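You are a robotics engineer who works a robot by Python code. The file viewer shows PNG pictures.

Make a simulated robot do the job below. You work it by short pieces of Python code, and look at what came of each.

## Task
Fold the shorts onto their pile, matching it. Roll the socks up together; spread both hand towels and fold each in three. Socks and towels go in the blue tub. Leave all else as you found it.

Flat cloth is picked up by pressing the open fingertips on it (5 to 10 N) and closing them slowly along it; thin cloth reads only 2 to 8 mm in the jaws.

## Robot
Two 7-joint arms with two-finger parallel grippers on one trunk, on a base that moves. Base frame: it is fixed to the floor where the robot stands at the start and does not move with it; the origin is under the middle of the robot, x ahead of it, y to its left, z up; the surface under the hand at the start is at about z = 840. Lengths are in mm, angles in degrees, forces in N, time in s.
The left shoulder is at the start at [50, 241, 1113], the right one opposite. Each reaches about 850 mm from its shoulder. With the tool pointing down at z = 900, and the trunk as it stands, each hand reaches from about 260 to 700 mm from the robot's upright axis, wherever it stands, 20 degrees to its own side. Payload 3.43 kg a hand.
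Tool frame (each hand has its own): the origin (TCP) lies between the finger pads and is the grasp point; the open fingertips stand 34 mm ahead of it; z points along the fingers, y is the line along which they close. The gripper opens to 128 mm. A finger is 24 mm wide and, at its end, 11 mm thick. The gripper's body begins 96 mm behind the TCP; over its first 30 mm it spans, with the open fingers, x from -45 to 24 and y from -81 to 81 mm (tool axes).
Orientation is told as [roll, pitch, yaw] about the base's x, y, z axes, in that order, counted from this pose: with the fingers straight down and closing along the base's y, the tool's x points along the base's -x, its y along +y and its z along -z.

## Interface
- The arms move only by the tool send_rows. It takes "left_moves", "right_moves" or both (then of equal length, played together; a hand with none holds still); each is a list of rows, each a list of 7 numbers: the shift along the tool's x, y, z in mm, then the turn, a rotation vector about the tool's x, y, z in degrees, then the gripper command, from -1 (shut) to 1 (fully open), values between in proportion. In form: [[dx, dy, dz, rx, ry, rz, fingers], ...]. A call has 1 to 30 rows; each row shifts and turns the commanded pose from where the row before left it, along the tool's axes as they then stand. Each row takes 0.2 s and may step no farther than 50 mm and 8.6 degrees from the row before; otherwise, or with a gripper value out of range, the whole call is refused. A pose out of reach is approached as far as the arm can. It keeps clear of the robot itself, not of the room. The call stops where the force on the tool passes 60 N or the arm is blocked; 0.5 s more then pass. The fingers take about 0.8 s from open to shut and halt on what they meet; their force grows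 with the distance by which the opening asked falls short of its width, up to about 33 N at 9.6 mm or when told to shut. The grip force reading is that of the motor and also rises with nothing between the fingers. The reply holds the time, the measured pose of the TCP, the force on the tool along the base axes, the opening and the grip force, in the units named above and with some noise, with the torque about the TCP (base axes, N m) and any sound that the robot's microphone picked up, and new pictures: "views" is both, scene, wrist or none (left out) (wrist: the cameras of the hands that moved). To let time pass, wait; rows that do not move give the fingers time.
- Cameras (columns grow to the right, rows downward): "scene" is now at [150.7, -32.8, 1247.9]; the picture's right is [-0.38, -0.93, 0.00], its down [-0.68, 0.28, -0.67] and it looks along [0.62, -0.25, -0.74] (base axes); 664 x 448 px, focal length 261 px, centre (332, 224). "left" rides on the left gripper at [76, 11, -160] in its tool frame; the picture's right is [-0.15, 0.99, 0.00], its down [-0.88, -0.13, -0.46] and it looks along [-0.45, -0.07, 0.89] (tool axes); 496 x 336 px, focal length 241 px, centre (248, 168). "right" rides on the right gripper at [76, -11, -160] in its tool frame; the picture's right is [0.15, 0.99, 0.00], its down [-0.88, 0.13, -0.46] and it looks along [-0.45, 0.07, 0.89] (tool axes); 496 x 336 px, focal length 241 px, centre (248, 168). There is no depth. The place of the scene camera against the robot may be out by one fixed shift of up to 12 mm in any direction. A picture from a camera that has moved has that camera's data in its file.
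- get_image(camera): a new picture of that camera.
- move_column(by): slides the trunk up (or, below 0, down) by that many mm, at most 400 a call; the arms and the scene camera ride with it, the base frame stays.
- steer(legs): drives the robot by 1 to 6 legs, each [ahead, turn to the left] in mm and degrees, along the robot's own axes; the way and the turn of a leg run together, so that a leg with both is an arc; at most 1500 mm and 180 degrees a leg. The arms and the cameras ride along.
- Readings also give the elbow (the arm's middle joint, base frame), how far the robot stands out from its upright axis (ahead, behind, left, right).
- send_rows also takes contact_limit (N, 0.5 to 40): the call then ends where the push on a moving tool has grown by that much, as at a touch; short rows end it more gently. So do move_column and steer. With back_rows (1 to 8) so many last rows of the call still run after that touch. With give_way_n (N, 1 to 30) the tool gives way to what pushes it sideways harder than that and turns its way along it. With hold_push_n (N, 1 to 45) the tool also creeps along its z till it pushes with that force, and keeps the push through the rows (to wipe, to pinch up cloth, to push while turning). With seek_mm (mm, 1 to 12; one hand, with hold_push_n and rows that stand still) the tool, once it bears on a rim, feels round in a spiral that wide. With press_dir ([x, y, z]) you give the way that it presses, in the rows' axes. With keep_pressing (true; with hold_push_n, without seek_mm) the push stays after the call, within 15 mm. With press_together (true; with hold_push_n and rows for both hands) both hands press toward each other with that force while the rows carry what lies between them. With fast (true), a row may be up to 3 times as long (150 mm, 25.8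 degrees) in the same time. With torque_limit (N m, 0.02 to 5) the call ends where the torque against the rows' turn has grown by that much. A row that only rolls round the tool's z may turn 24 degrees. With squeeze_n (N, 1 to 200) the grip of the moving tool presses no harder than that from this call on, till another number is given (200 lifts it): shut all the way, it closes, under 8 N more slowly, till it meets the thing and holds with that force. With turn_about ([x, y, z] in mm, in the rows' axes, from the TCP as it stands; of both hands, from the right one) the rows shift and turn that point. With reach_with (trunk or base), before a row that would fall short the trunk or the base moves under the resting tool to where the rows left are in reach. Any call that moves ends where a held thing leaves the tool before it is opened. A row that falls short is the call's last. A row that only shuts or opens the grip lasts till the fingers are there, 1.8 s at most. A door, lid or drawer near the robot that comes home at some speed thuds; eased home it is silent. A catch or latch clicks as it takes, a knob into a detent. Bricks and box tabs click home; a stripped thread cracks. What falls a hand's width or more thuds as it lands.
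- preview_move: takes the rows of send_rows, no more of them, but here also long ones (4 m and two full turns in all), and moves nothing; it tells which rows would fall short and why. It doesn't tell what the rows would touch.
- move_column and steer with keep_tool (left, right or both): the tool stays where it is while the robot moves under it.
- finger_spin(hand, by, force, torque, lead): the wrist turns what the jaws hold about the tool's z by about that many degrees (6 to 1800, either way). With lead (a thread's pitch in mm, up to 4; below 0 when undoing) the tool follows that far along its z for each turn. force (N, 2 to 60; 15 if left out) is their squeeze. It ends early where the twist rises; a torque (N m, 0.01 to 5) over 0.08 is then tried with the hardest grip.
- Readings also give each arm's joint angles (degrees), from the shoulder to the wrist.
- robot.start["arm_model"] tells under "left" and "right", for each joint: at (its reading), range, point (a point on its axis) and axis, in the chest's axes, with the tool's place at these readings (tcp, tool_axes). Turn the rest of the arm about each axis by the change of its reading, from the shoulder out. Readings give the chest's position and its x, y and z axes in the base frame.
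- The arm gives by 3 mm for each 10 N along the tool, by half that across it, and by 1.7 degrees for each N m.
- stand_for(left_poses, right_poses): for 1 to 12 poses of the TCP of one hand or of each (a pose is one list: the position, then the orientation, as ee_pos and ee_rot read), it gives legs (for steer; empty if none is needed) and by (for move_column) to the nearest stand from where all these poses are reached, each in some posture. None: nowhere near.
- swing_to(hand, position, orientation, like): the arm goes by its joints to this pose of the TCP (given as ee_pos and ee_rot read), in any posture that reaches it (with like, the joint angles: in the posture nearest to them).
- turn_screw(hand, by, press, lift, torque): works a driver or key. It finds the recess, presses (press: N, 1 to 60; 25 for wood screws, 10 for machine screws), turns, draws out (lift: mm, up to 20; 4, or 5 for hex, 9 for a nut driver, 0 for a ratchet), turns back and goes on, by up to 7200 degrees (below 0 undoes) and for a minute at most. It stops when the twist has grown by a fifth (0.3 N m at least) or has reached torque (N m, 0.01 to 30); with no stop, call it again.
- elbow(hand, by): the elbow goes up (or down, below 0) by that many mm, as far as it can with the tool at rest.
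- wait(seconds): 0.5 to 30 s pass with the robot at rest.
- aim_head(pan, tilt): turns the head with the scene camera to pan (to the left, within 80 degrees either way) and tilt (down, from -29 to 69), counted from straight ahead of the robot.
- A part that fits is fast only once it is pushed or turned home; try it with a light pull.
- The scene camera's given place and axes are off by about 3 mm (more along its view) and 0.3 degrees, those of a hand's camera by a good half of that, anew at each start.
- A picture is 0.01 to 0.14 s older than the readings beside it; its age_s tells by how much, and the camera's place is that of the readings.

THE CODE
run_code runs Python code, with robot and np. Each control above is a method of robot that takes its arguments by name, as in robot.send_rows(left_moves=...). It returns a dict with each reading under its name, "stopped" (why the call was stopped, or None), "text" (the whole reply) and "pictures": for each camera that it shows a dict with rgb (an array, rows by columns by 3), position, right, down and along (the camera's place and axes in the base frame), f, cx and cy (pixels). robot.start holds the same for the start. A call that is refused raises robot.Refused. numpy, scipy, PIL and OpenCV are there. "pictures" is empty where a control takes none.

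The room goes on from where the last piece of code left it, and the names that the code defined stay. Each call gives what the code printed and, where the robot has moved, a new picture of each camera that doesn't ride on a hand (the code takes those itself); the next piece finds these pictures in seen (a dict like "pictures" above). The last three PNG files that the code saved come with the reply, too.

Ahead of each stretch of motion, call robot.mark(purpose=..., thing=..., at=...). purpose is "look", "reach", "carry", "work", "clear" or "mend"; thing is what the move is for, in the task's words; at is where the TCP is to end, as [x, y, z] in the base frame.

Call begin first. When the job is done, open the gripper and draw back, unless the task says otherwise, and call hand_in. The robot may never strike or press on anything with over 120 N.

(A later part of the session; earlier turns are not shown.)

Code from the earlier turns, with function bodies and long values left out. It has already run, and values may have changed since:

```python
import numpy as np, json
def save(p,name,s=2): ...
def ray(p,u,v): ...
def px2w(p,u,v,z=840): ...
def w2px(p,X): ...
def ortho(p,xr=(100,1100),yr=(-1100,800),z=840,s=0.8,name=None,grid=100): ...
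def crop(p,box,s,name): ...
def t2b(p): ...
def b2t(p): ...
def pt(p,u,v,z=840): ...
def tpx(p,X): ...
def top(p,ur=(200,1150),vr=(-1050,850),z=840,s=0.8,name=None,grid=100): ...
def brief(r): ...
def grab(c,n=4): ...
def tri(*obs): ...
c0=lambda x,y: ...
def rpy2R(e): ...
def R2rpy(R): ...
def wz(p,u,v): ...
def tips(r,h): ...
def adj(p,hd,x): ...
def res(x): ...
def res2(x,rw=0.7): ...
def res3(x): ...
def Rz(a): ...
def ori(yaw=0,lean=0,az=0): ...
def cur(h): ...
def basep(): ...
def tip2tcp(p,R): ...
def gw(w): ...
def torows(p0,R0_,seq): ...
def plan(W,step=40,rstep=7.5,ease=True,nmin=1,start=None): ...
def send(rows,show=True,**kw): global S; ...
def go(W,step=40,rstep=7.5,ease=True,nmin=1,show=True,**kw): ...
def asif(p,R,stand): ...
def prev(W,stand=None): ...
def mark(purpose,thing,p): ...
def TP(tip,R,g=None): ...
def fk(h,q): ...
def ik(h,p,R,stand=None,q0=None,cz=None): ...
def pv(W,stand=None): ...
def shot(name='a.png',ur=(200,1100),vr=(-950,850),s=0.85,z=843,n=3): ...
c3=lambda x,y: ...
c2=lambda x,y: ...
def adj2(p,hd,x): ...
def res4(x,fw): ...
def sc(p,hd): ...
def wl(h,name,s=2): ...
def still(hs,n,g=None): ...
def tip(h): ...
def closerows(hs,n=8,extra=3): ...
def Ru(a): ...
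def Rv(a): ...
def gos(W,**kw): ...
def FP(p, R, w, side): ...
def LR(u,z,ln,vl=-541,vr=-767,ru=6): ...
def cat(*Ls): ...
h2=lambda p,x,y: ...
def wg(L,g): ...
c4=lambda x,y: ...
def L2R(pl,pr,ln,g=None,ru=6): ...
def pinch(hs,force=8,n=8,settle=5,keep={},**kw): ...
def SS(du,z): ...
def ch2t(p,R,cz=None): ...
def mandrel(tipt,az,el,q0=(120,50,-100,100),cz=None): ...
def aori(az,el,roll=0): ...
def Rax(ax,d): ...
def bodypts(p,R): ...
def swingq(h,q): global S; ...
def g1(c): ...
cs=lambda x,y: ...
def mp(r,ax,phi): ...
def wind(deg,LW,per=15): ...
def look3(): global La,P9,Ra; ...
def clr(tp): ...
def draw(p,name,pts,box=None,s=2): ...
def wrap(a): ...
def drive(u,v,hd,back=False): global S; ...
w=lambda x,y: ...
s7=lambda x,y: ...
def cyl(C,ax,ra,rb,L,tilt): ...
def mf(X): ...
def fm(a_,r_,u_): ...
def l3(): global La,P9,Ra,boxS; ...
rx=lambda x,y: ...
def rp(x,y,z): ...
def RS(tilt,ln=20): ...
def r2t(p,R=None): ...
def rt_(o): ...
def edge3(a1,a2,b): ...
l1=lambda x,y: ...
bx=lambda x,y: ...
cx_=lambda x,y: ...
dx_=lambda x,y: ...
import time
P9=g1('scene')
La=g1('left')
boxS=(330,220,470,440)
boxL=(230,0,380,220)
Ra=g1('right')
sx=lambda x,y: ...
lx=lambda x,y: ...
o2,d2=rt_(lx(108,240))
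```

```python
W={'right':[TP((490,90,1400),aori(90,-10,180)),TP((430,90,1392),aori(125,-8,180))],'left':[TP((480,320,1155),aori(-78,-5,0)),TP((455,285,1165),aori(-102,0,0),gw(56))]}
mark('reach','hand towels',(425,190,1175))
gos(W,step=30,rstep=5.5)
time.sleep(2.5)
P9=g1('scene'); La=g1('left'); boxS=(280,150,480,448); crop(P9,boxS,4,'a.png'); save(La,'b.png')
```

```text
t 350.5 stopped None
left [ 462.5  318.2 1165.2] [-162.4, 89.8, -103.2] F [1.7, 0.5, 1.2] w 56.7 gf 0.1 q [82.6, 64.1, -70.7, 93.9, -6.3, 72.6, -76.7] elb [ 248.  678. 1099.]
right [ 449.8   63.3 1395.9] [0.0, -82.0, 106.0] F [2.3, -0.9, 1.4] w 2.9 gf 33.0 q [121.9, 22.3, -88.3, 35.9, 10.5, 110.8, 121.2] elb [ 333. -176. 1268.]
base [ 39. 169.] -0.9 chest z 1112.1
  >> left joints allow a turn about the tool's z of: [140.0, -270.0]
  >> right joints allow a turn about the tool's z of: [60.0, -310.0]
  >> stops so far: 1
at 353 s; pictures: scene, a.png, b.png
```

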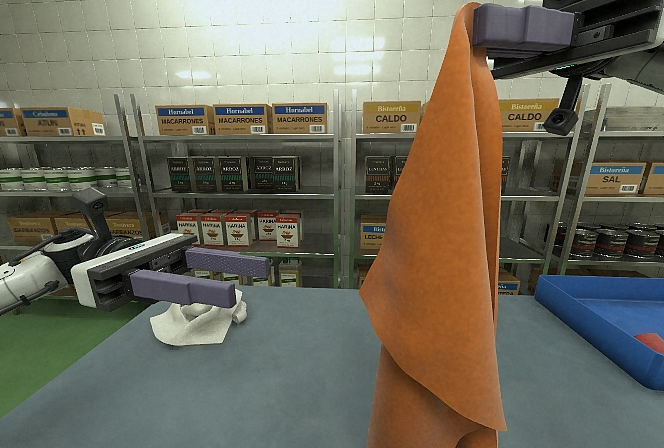

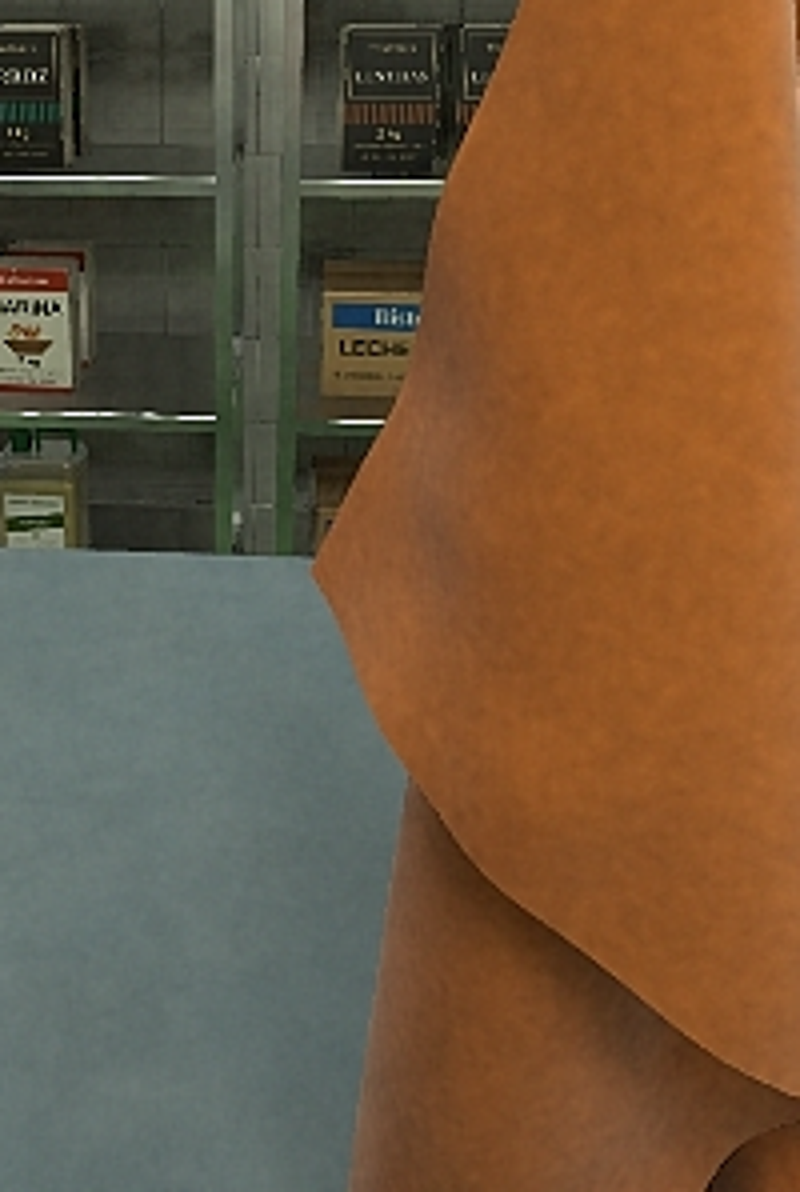

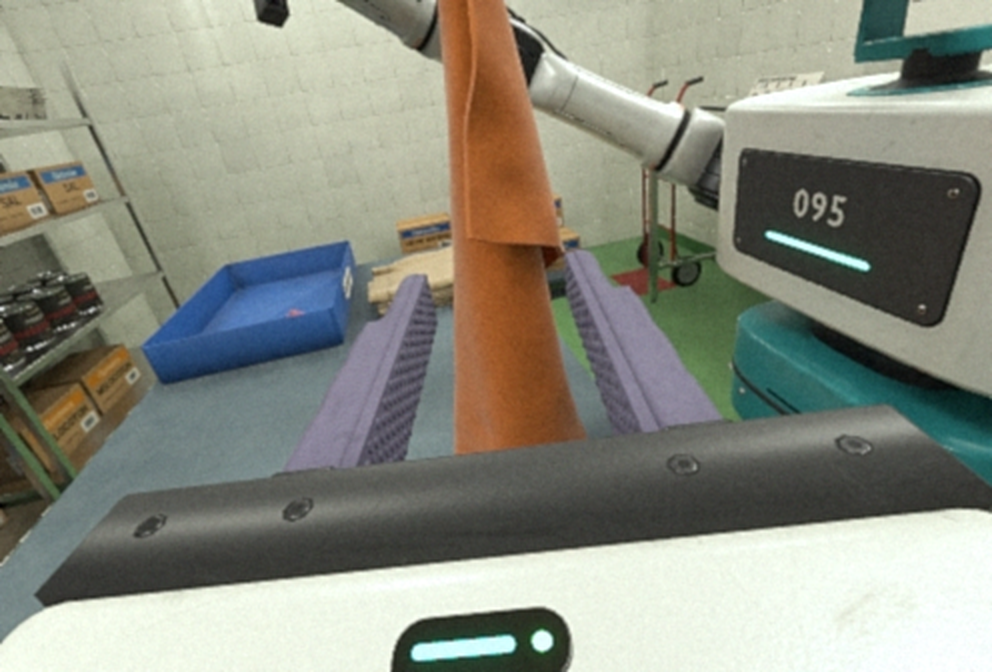

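```python
time.sleep(1)
P9=g1('scene'); La=g1('left'); boxS=(330,220,450,400); crop(P9,boxS,6,'a.png'); boxL=(205,20,305,150); crop(La,boxL,8,'b.png')
```

```text
at 354 s; pictures: a.png, b.png
```

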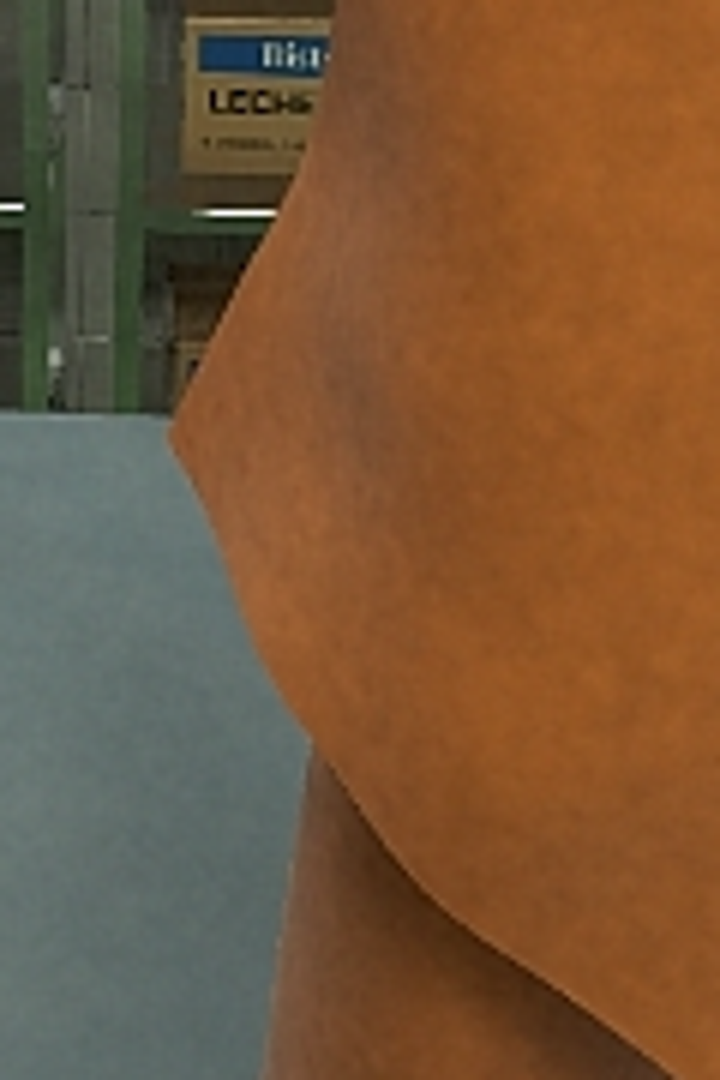

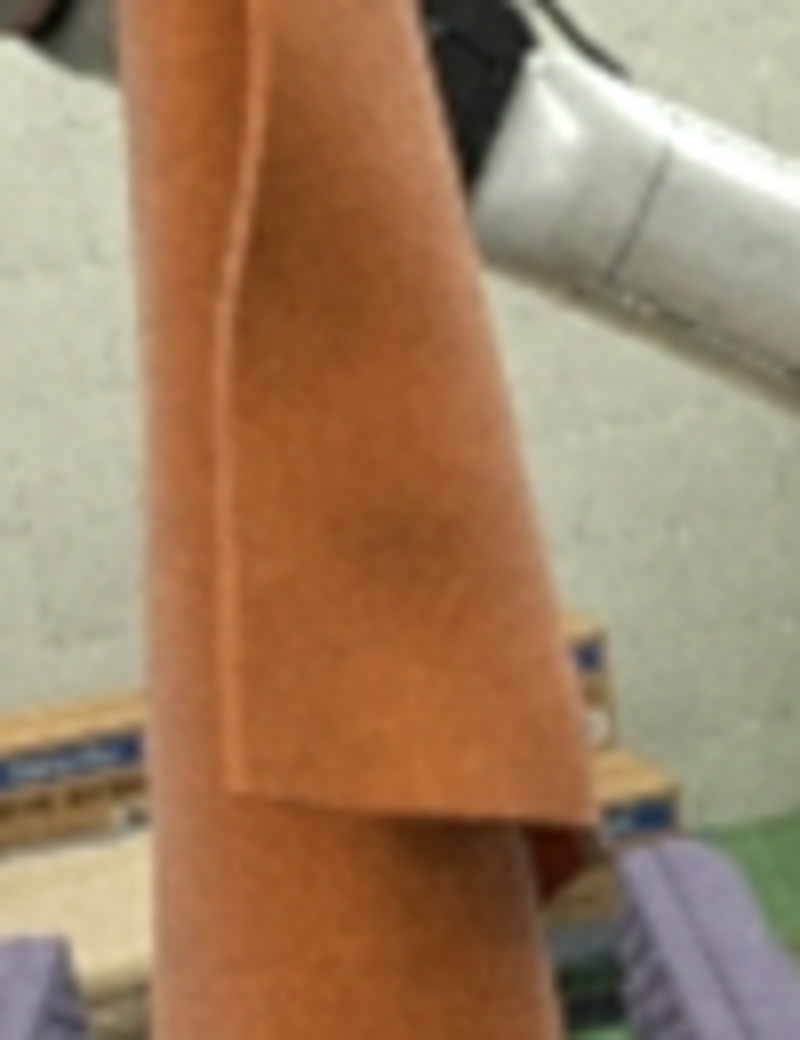

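```python
sx=lambda x,y:(P9,boxS[0]+x/6,boxS[1]+y/6); lx=lambda x,y:(La,boxL[0]+x/8,boxL[1]+y/8)
D,e=tri(sx(168,435),lx(230,792)); print(D,e)
E1=edge3(sx(168,435),sx(290,190),lx(226,550)); print('short',E1)
E2=edge3(sx(168,435),sx(255,650),lx(380,812)); print('long',E2)
print(edge3(sx(255,650),sx(400,875),lx(520,822)))
n_=np.cross(E1-D,E2-D); n_/=np.linalg.norm(n_); print(n_, np.degrees(np.arctan2(n_[1],n_[0])))
print((E1-D)/np.linalg.norm(E1-D),(E2-D)/np.linalg.norm(E2-D))
for az in (-115,-125,-135):
    R_=aori(az,0,0); print(az,ik('left',TP(D+R_[:,2]*25+[0,0,10],R_)[0],R_))
```

```text
[ 449.6  166.9 1158.2] [1.0, 1.0]
short [ 442.45397293  153.82605852 1194.62373835]
long [ 424.42492962  158.83731247 1148.42618509]
[ 396.58562121  145.29433424 1137.41887582]
[ 0.38076497 -0.89153955 -0.24530648] -66.8733008597258
[-0.18158647 -0.33221968  0.92555737] [-0.89325065 -0.28607669 -0.34679015]
-115 (array([ 86.,  41., -74.,  89.,  -9.,  68., -76.]), 0.0, array([297., 429., -12.]))
-125 (array([ 87.,  33., -74.,  77.,  -8.,  81., -77.]), 0.0, array([321., 393.,  -9.]))
-135 (array([ 88.,  24., -75.,  64.,  -7.,  95., -78.]), 0.0, array([341., 350.,  -5.]))
at 354 s; pictures: none, as the robot has not moved
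```

```python
RG=aori(-135,0,0); pD=np.array([430,157,1165.])
W={'left':[TP(pD-RG[:,2]*62+RG[:,1]*-2,RG,gw(34)),TP(pD-RG[:,2]*30+RG[:,1]*-2,RG,gw(34)),TP(pD,RG,gw(32))]}
mark('reach','hand towels',W['left'][-1][0])
gos(W,step=22,show=False)
La=g1('left'); crop(La,(170,30,330,200),4,'a.png')
send({'left':[[0,0,0,0,0,0,-1]]},squeeze_n=200)
P9=g1('scene'); crop(P9,(280,200,460,380),4,'b.png'); La=g1('left'); crop(La,(170,30,330,200),4,'c.png')
```

```text
t 357.4 stopped None
left [ 454.   181.5 1164.7] [65.4, 89.6, 91.6] F [0.9, 0.6, -0.7] w 2.9 gf 32.7 q [87.8, 25.3, -74.5, 65.2, -7.0, 95.4, -77.3] elb [ 382.  520. 1104.]
right [ 449.8   63.5 1396.2] [-0.1, -81.9, 106.0] F [1.6, -0.6, 0.8] w 2.9 gf 33.0 q [122.2, 21.9, -88.3, 35.0, 10.6, 111.1, 121.5] elb [ 334. -174. 1267.]
base [ 39. 169.] -0.9 chest z 1109.8
  >> left joints allow a turn about the tool's z of: [120.0, -280.0]
  >> stops so far: 1
at 358 s; pictures: scene, a.png, b.png, c.png
```

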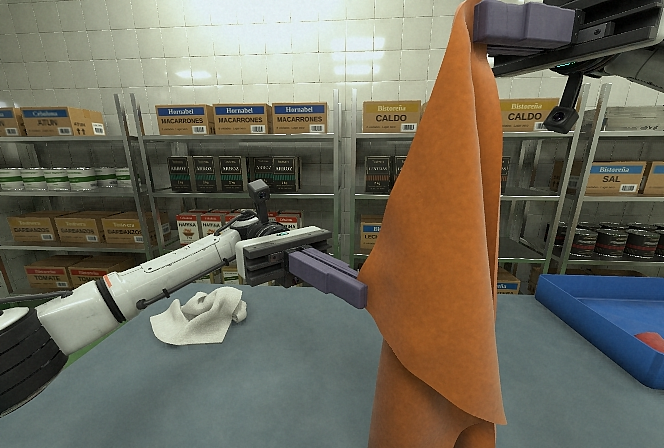

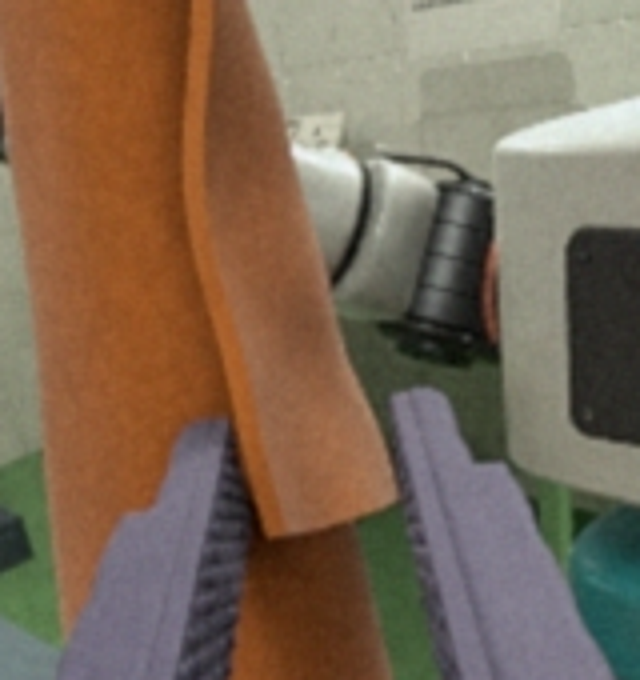

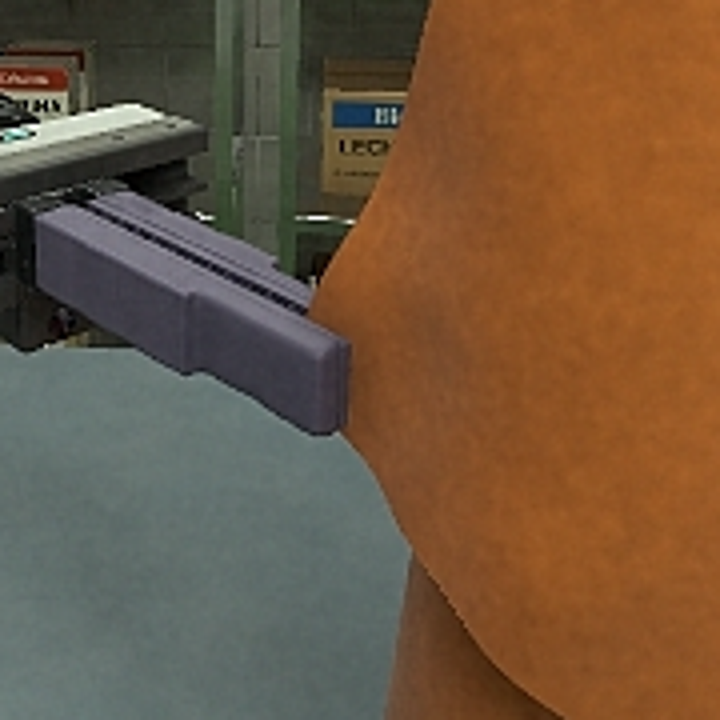

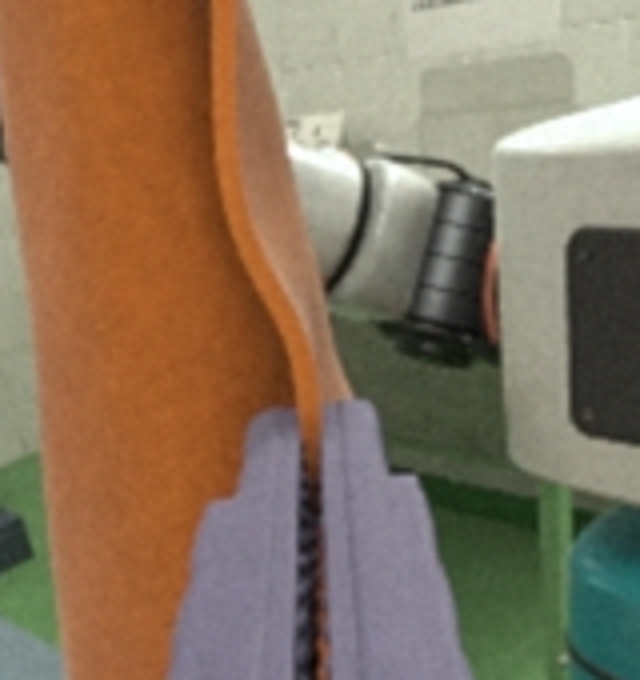

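```python
W={'right':[TP((520,75,1385),aori(88,-10,180),-1),TP((670,58,1372),aori(58,-10,175)),TP((830,52,1355),aori(36,-8,170))],
   'left':[TP((520,225,1235),aori(-92,-15,15),-1),TP((670,278,1325),aori(-52,-15,50)),TP((830,288,1355),aori(-24,-10,80))]}
print(pv(W))
rows,seq=plan(W,step=35,rstep=7); print(len(rows['left']),[round(np.linalg.norm(a[0]+34*a[1][:,2]-b[0]-34*b[1][:,2])) for a,b in zip(seq['left'],seq['right'])])
def endp(u,z,vl=288,vr=52,g=None): return {'left':TP((u,vl,z),ori(90,22,-90),g),'right':TP((u,vr,z+3),aori(90,-42,100),g)}
W2=cat({'left':TP((740,288,1260),aori(-30,-28,70)),'right':TP((740,52,1260),aori(48,-15,155))},{'left':TP((560,288,1060),aori(-55,-55,40)),'right':TP((560,52,1060),aori(75,-30,125))},endp(345,853))
print(pv({h:W[h]+W2[h] for h in W}))
print(ori(90,22,-90).round(2),aori(-90,-68,0).round(2))
```

```text
every row is in reach
20 [233, 229, 224, 220, 217, 215, 213, 211, 211, 213, 216, 219, 223, 225, 226, 228, 231, 233, 235, 236]
every row is in reach
[[-0.   -1.    0.  ]
 [-0.93  0.   -0.37]
 [ 0.37 -0.   -0.93]] [[ 0.   -1.    0.  ]
 [-0.93 -0.   -0.37]
 [ 0.37  0.   -0.93]]
at 358 s; pictures: scene
```

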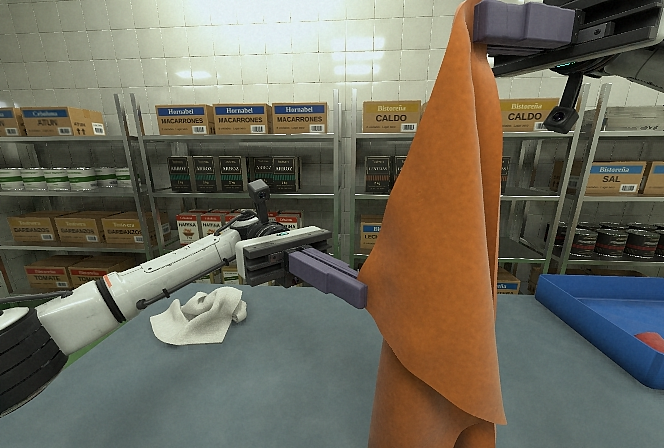

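```python
mark('work','hand towels',W['left'][-1][0])
send(rows)
S=robot.aim_head(pan=3,tilt=28)
P9=g1('scene'); boxS=(240,10,450,300); crop(P9,boxS,4,'a.png'); La=g1('left'); save(La,'b.png')
```

```text
t 362.3 stopped None
left [ 799.1  301.6 1360. ] [-80.1, 10.0, 48.8] F [2.1, -0.7, -1.9] w 2.9 gf 33.8 q [121.6, 23.2, -93.4, 48.3, -81.5, 35.9, -72.5] elb [ 343.  509. 1264.]
right [ 803.1   33.6 1357.7] [-50.0, -77.4, 68.0] F [1.7, -0.5, -0.8] w 2.9 gf 33.4 q [124.1, 16.0, -114.9, 30.6, -19.3, 37.5, 131.5] elb [ 340. -144. 1274.]
base [ 39. 169.] -0.9 chest z 1111.4
  >> left joints allow a turn about the tool's z of: [100.0, -270.0]
  >> right joints allow a turn about the tool's z of: [50.0, -310.0]
  >> stops so far: 1
at 364 s; pictures: scene, a.png, b.png
```

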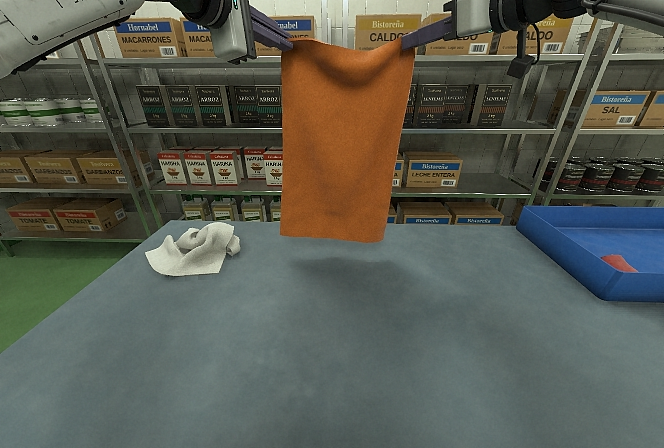

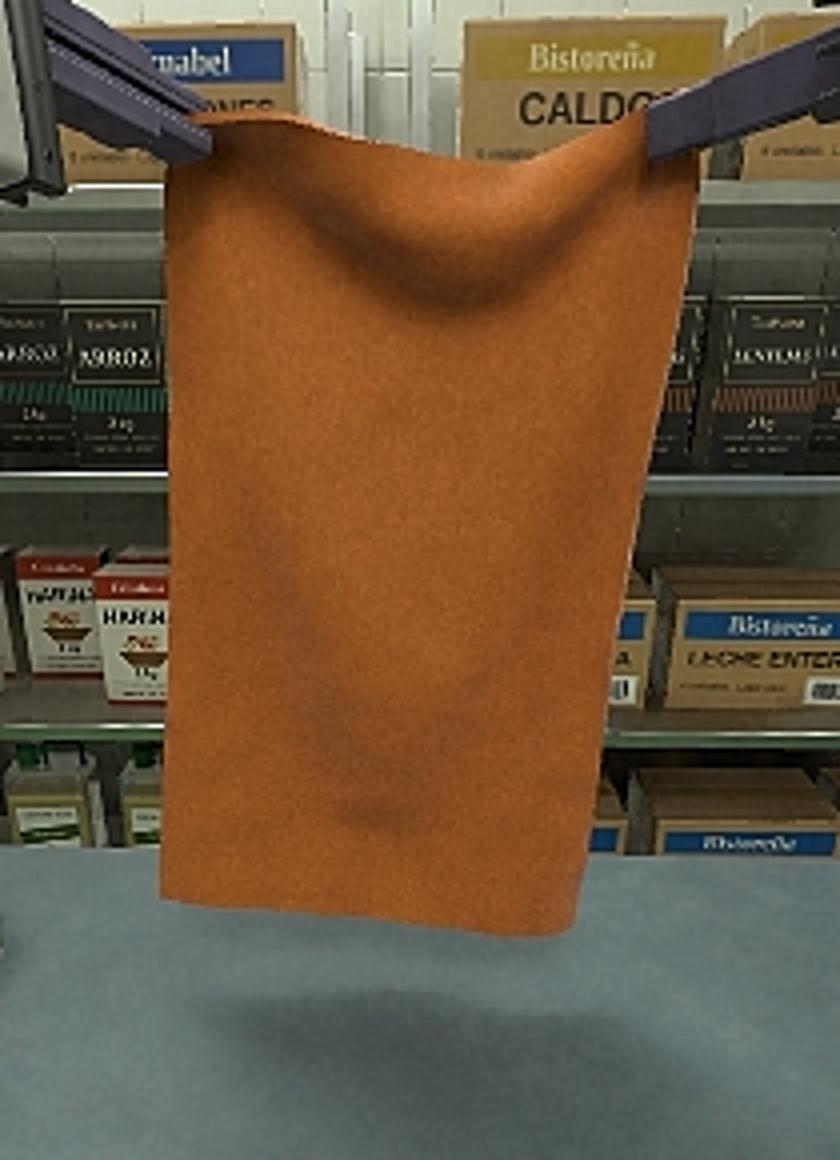

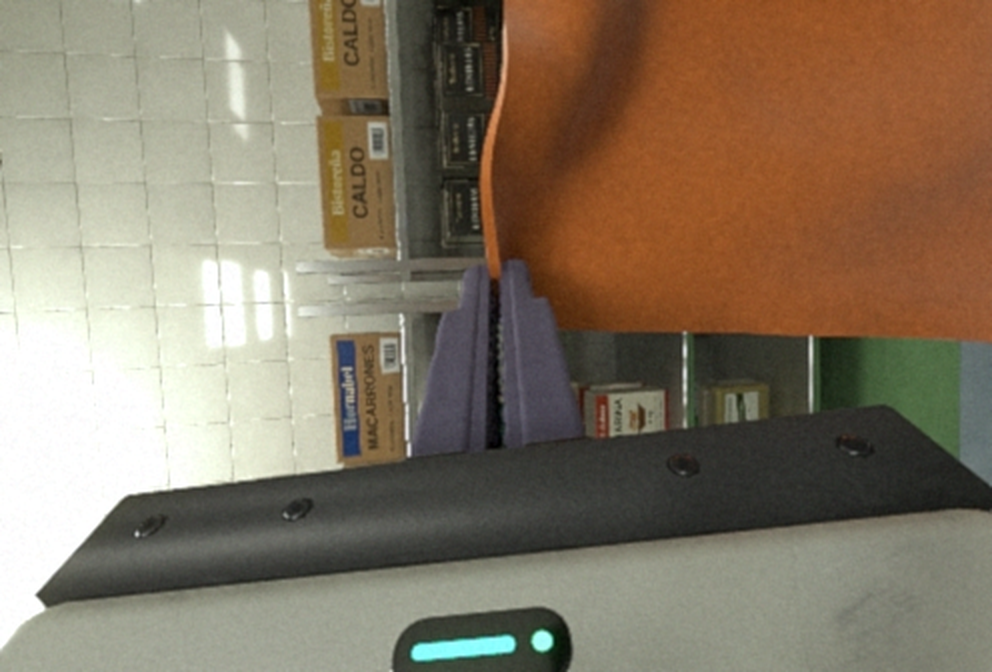

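```python
P9=g1('scene'); im=P9['rgb'].astype(int); m_=(im[:,:,0]>1.8*im[:,:,2])&(im[:,:,0]>im[:,:,1]*1.45)
def atu(x,y,u_):
    o_,d_=rt_((P9,x,y)); return (o_+d_*(u_-o_[0])/d_[0]).round()
for y in (70,110,150,190,230):
    xs=np.where(m_[y,265:430])[0]+265; print(y,atu(xs[0],y,845),atu(xs[-1]+1,y,845))
for x in (285,330,375):
    ys=np.where(m_[150:260,x])[0]+150; print(x,atu(x,ys[-1]+1,845))
```

```text
70 [ 845.  308. 1304.] [ 845.   28. 1303.]
110 [ 845.  311. 1225.] [ 845.  -24. 1225.]
150 [ 845.  365. 1134.] [ 845.   35. 1136.]
190 [ 845.  330. 1029.] [ 845.   43. 1032.]
230 [845. 348. 904.] [845.  49. 911.]
285 [845. 337. 888.]
330 [845. 205. 880.]
375 [845.  72. 869.]
at 367 s; pictures: none, as the robot has not moved
```

```python
vl,vr=291,47
def both(u,z,RL_,RR_): return {'left':TP((u,vl,z),RL_,-1),'right':TP((u,vr,z),RR_,-1)}
W=cat(both(822,1320,aori(-25,-14,78),aori(38,-9,168)),both(740,1268,aori(-30,-28,70),aori(48,-15,155)),both(560,1075,aori(-55,-55,40),aori(75,-30,125)),both(420,925,aori(-82,-66,8),aori(88,-40,106)),
      {'left':TP((342,vl,852),ori(90,22,-90),-1),'right':TP((335,vr,857),aori(90,-42,100),-1)})
mark('work','hand towels',W['left'][-1][0])
gos(W,step=34,rstep=7)
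S=robot.aim_head(pan=0,tilt=50)
P9=shot('a.png',(250,900),(-100,450),1.5,843,3)
```

```text
t 371.9 stopped None
left [341.  303.1 886.9] [-0.3, 21.9, 70.9] F [2.2, -0.6, 3.9] w 2.9 gf 32.7 q [113.5, 61.4, -117.0, 139.4, -81.4, 56.5, -16.7] elb [ 249.  671. 1169.]
right [334.5  19.6 880.3] [-47.3, -7.4, 154.8] F [1.4, -0.2, 0.4] w 2.9 gf 32.8 q [98.8, 81.0, -116.4, 134.4, -60.9, 42.8, 41.1] elb [ 148. -378. 1113.]
base [ 39. 169.] -0.9 chest z 1111.8
  >> left joints allow a turn about the tool's z of: [150.0, -190.0]
  >> right joints allow a turn about the tool's z of: [130.0, -210.0]
  >> stops so far: 1
at 373 s; pictures: scene, a.png
```

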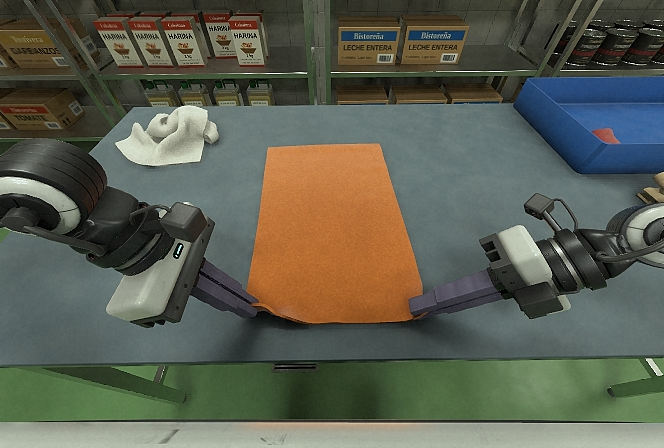

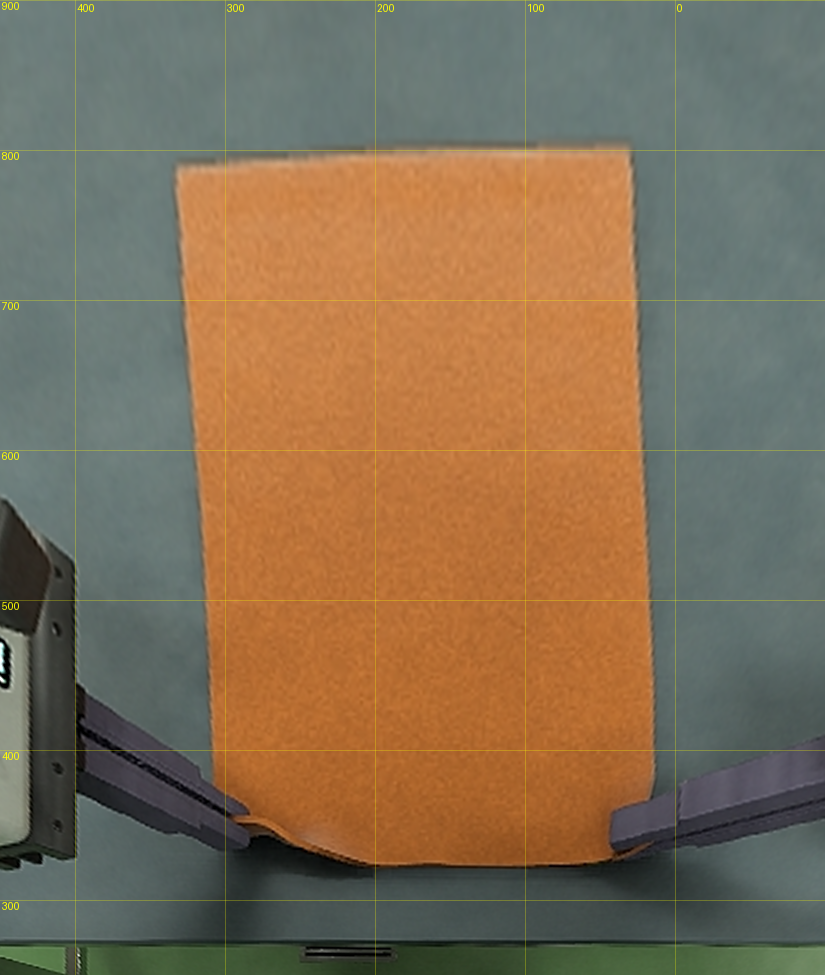

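```python
RL_=ori(90,22,-90); RR_=aori(90,-42,100)
mark('clear','hand towels',(420,420,980))
send({'left':[[0,0,0,0,0,0,gw(14)]],'right':[[0,0,0,0,0,0,gw(13)]]},show=False)
W=cat({'left':TP((322,294,855),RL_,gw(36)),'right':TP((334,28,868),RR_,gw(18))},
      {'left':TP((292,298,856),RL_,gw(40)),'right':TP((334,5,885),RR_,gw(22))},
      {'left':TP((300,320,900),RL_,gw(44)),'right':TP((345,-20,925),aori(90,-48,100),gw(40))})
gos(W,step=16)
P9=shot('a.png',(250,900),(-100,450),1.5,843,3)
```

```text
NOT SENT: left hand would fall short: row 2 (row 2: joint 4 at its end (1 is at the shoulder); short by 27.0 mm and 0.0 degrees; the last pose is in reach with the trunk moved by -50.0 mm; with reach_with the robot looks for a place from which the rows are in reach)
at 374 s; pictures: scene, a.png
```

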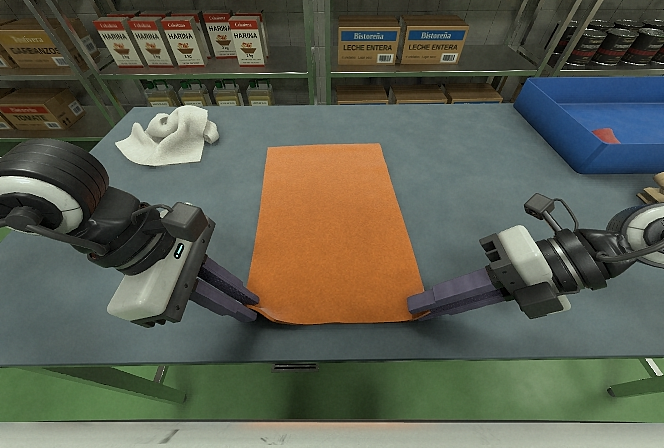

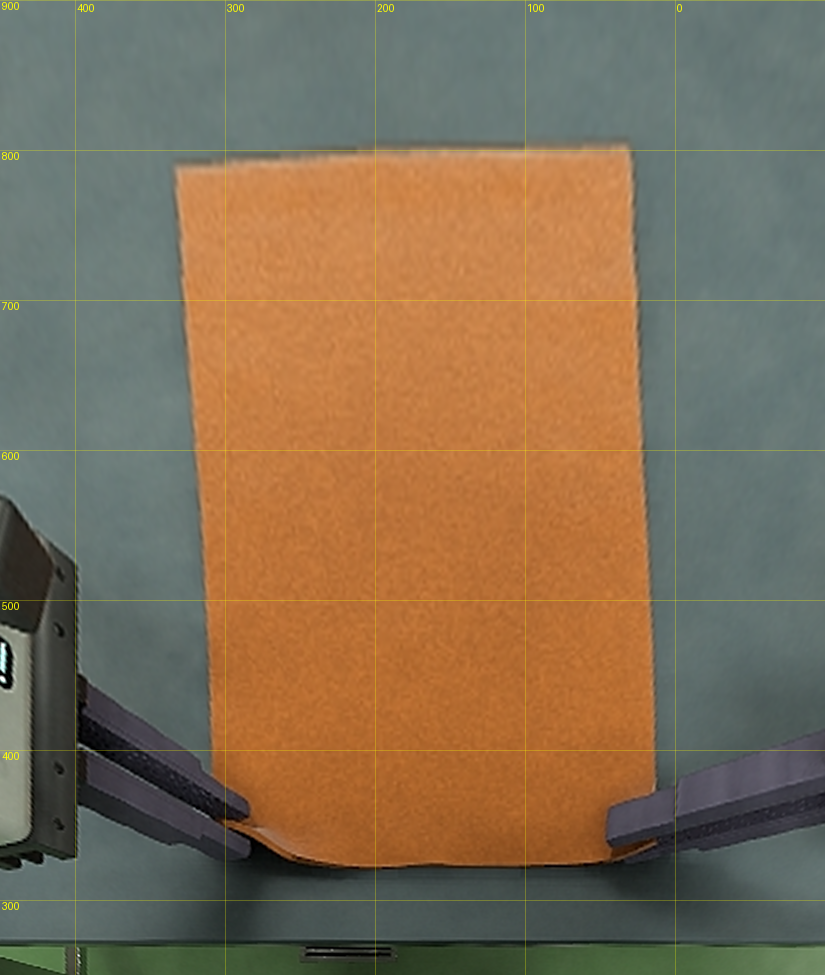

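```python
W=cat({'left':TP((342,296,859),RL_,gw(46)),'right':TP((334,28,869),RR_,gw(19))},
      {'left':TP((346,312,880),RL_,gw(54)),'right':TP((334,0,889),RR_,gw(24))},
      {'left':TP((400,360,940),ori(100,22,-70),gw(50)),'right':TP((390,-30,940),aori(80,-55,70),gw(44))},
      {'left':TP((520,420,1000),ori(130,20,-30),gw(46)),'right':TP((520,-70,1000),ori(-130,20,30),gw(46))})
gos(W,step=22,rstep=8)
P9=shot('a.png',(250,900),(-100,450),1.5,843,3)
```

```text
t 377.3 stopped None
left [ 509.6  426.8 1032.2] [-7.0, 19.0, 110.5] F [-1.1, 0.2, 0.9] w 46.3 gf 0.1 q [129.1, 62.4, -110.4, 110.7, -74.6, 78.3, -2.0] elb [ 224.  673. 1207.]
right [ 509.9  -76.3 1031.8] [7.3, 18.8, -147.6] F [-0.1, 1.0, -0.6] w 45.0 gf 0.1 q [122.4, 58.7, -103.0, 109.8, -76.4, 79.6, 0.0] elb [ 234. -330. 1202.]
base [ 39. 169.] -0.9 chest z 1111.0
  >> left joints allow a turn about the tool's z of: [170.0, -180.0]
  >> right joints allow a turn about the tool's z of: [170.0, -170.0]
  >> stops so far: 1
at 377 s; pictures: scene, a.png
```

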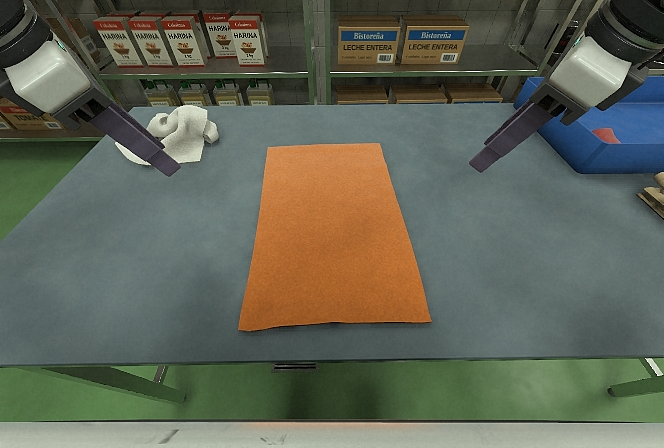

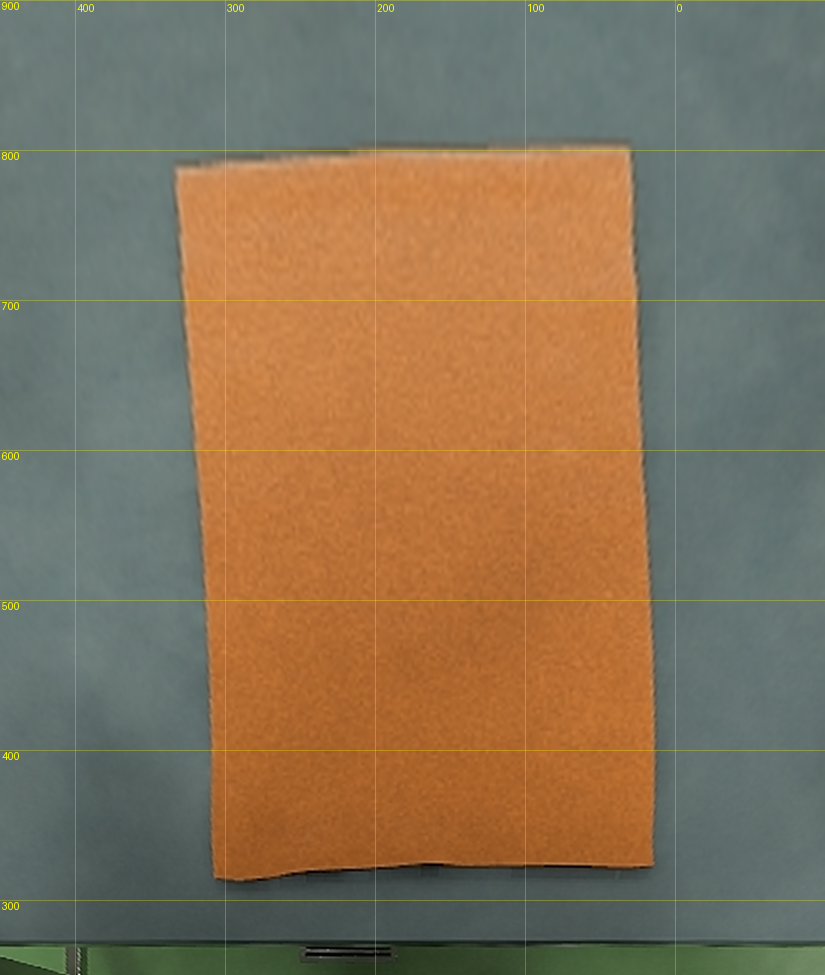

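```python
mark('reach','hand towels',(790,730,900))
drive(32,505,0)
P9=shot('a.png',(600,1050),(400,830),2.2,843,8); La=grab('left',4); save(La,'b.png'); Ra=grab('right',4); save(Ra,'c.png')
```

```text
t 387.9 stopped None
left [ 525.4  722.2 1032. ] [-7.1, 19.0, 105.3] F [-0.4, -2.2, -1.0] w 46.3 gf 0.1 q [130.7, 62.1, -112.4, 110.8, -74.1, 77.5, -2.1] elb [ 262.  992. 1210.]
right [ 480.7  220.9 1032.1] [7.3, 18.9, -152.8] F [-0.3, 0.0, -0.6] w 45.0 gf 0.1 q [122.3, 59.0, -102.7, 109.9, -76.5, 79.7, 0.1] elb [ 183.   -8. 1202.]
base [ 31. 506.] -6.0 chest z 1111.1
  >> stops so far: 1
at 388 s; pictures: scene, a.png, b.png, c.png
```

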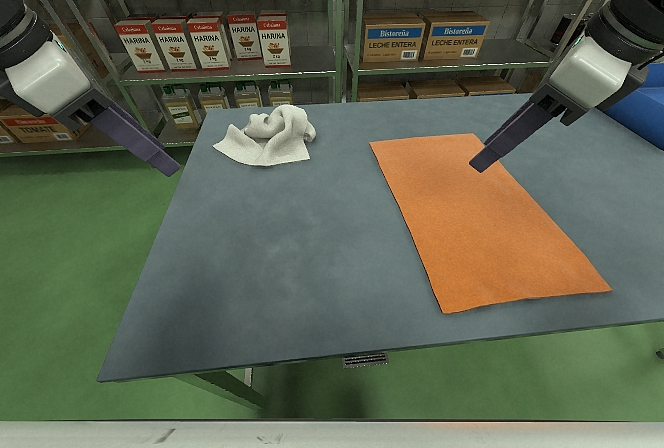

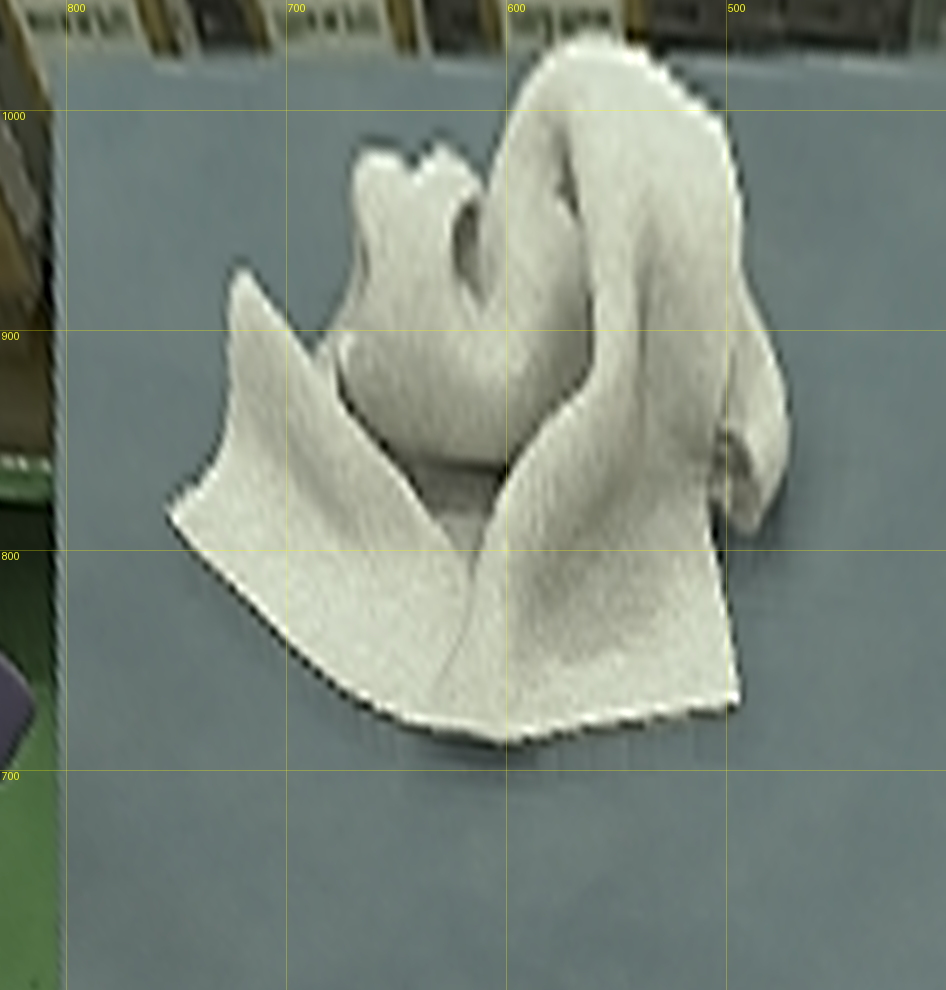

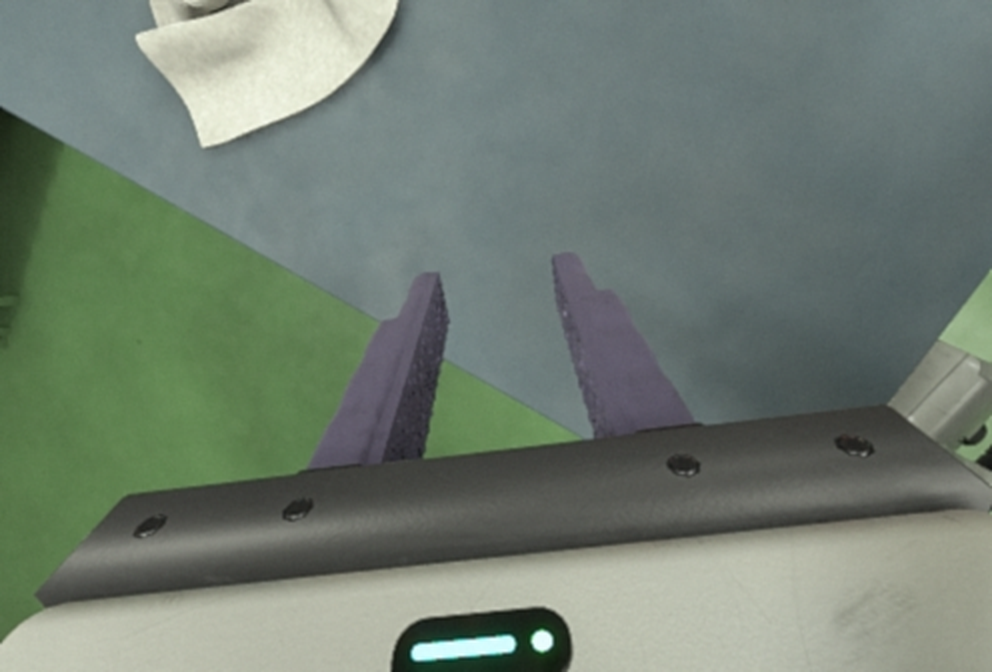

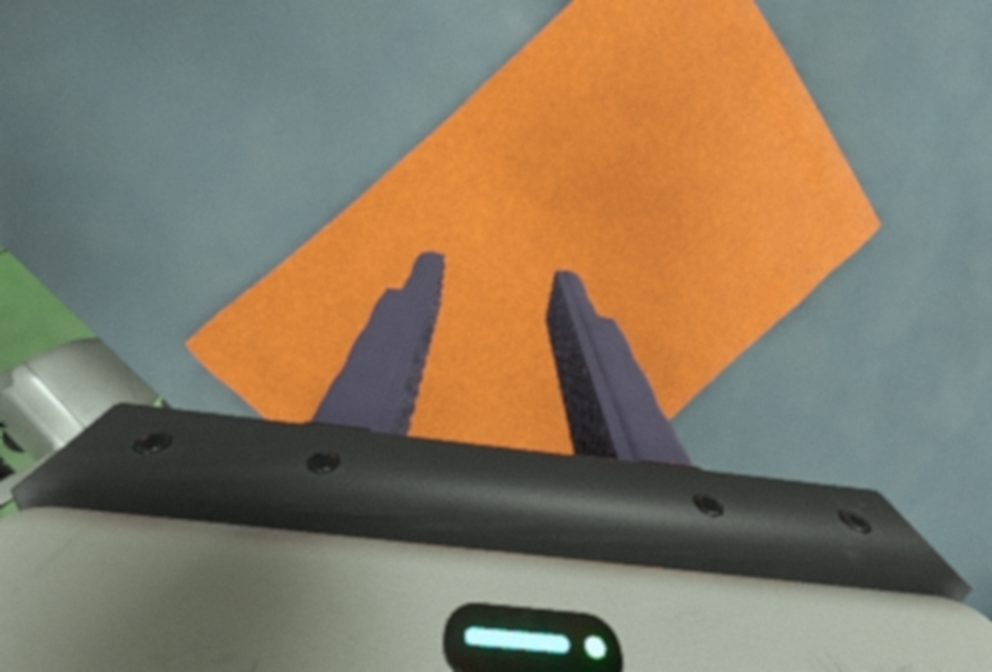

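```python
S=robot.steer(legs=[[0,9]]); print(basep())
def edgepinch(corner,az_long,side,lean,az=None,w=38,din=9,along=20,z=843):
    """pose whose jaws close across the long edge near a corner; side=+1: cloth lies to the left of az_long"""
    az=az_long if az is None else az
    a_=np.array([np.cos(np.radians(az_long)),np.sin(np.radians(az_long)),0]); n_=side*np.array([-a_[1],a_[0],0])
    R_=aori(az,-(90-lean),0); c_=np.array([*corner,z],float)+a_*along+n_*(din+w/2)
    return c_+R_[:,0]*11,R_
p1,R1=edgepinch((730,493),9,+1,28); p2,R2=edgepinch((816,754),-35,-1,42,az=-27)
print(p1,p2)
W={'left':[TP(p2-R2[:,2]*55,R2,gw(38))],'right':[TP(p1-R1[:,2]*55,R1,gw(38))]}
print(pv({'left':W['left']+[TP(p2,R2)],'right':W['right']+[TP(p1,R1)]})); print(ik('left',TP(p2,R2)[0],R2),ik('right',TP(p1,R1)[0],R1))
```

```text
(array([ 33.42176809, 506.91497849,   0.        ]), 3.1000000000000014)
[754.96644926 525.30332062 848.16418719] [823.60651644 715.88102644 850.36043667]
every row is in reach
(array([  87.,   17., -101.,   32.,  -66.,   42.,  -23.]), 0.1, array([352., 313., -19.])) (array([  95.,   -1., -110.,   42.,  -90.,   58.,   42.]), 0.0, array([ 359., -214.,   19.]))
at 389 s; pictures: scene
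```

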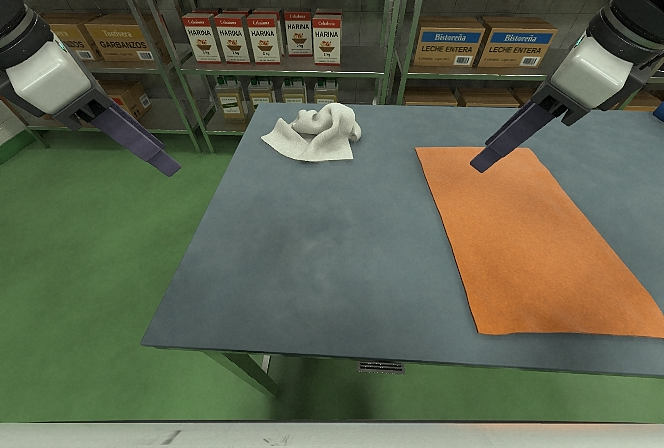

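```python
mark('reach','hand towels',TP(p1,R1)[0])
gos(W,step=35)
La=grab('left',4); Ra=grab('right',4); top(La,(760,900),(660,800),843,6,'a.png',20); top(Ra,(680,820),(450,590),843,6,'b.png',20); save(La,'c.png')
```

```text
t 392.3 stopped None
left [769.8 742.8 916.1] [0.0, 42.0, 134.1] F [0.3, 0.9, -0.4] w 40.3 gf 0.0 q [94.6, 29.0, -105.2, 53.5, -71.8, 40.5, -10.7] elb [ 343.  898. 1129.]
right [713.3 518.5 927. ] [-0.1, 28.1, 170.2] F [-0.3, 0.3, -0.8] w 39.0 gf 0.1 q [101.2, 4.5, -107.6, 55.7, -92.1, 62.8, 48.6] elb [ 402.  280. 1166.]
base [ 33. 507.] 3.1 chest z 1111.9
  >> left joints allow a turn about the tool's z of: [160.0, -200.0]
  >> right joints allow a turn about the tool's z of: [120.0, -220.0]
  >> stops so far: 1
at 392 s; pictures: scene, a.png, b.png, c.png
```

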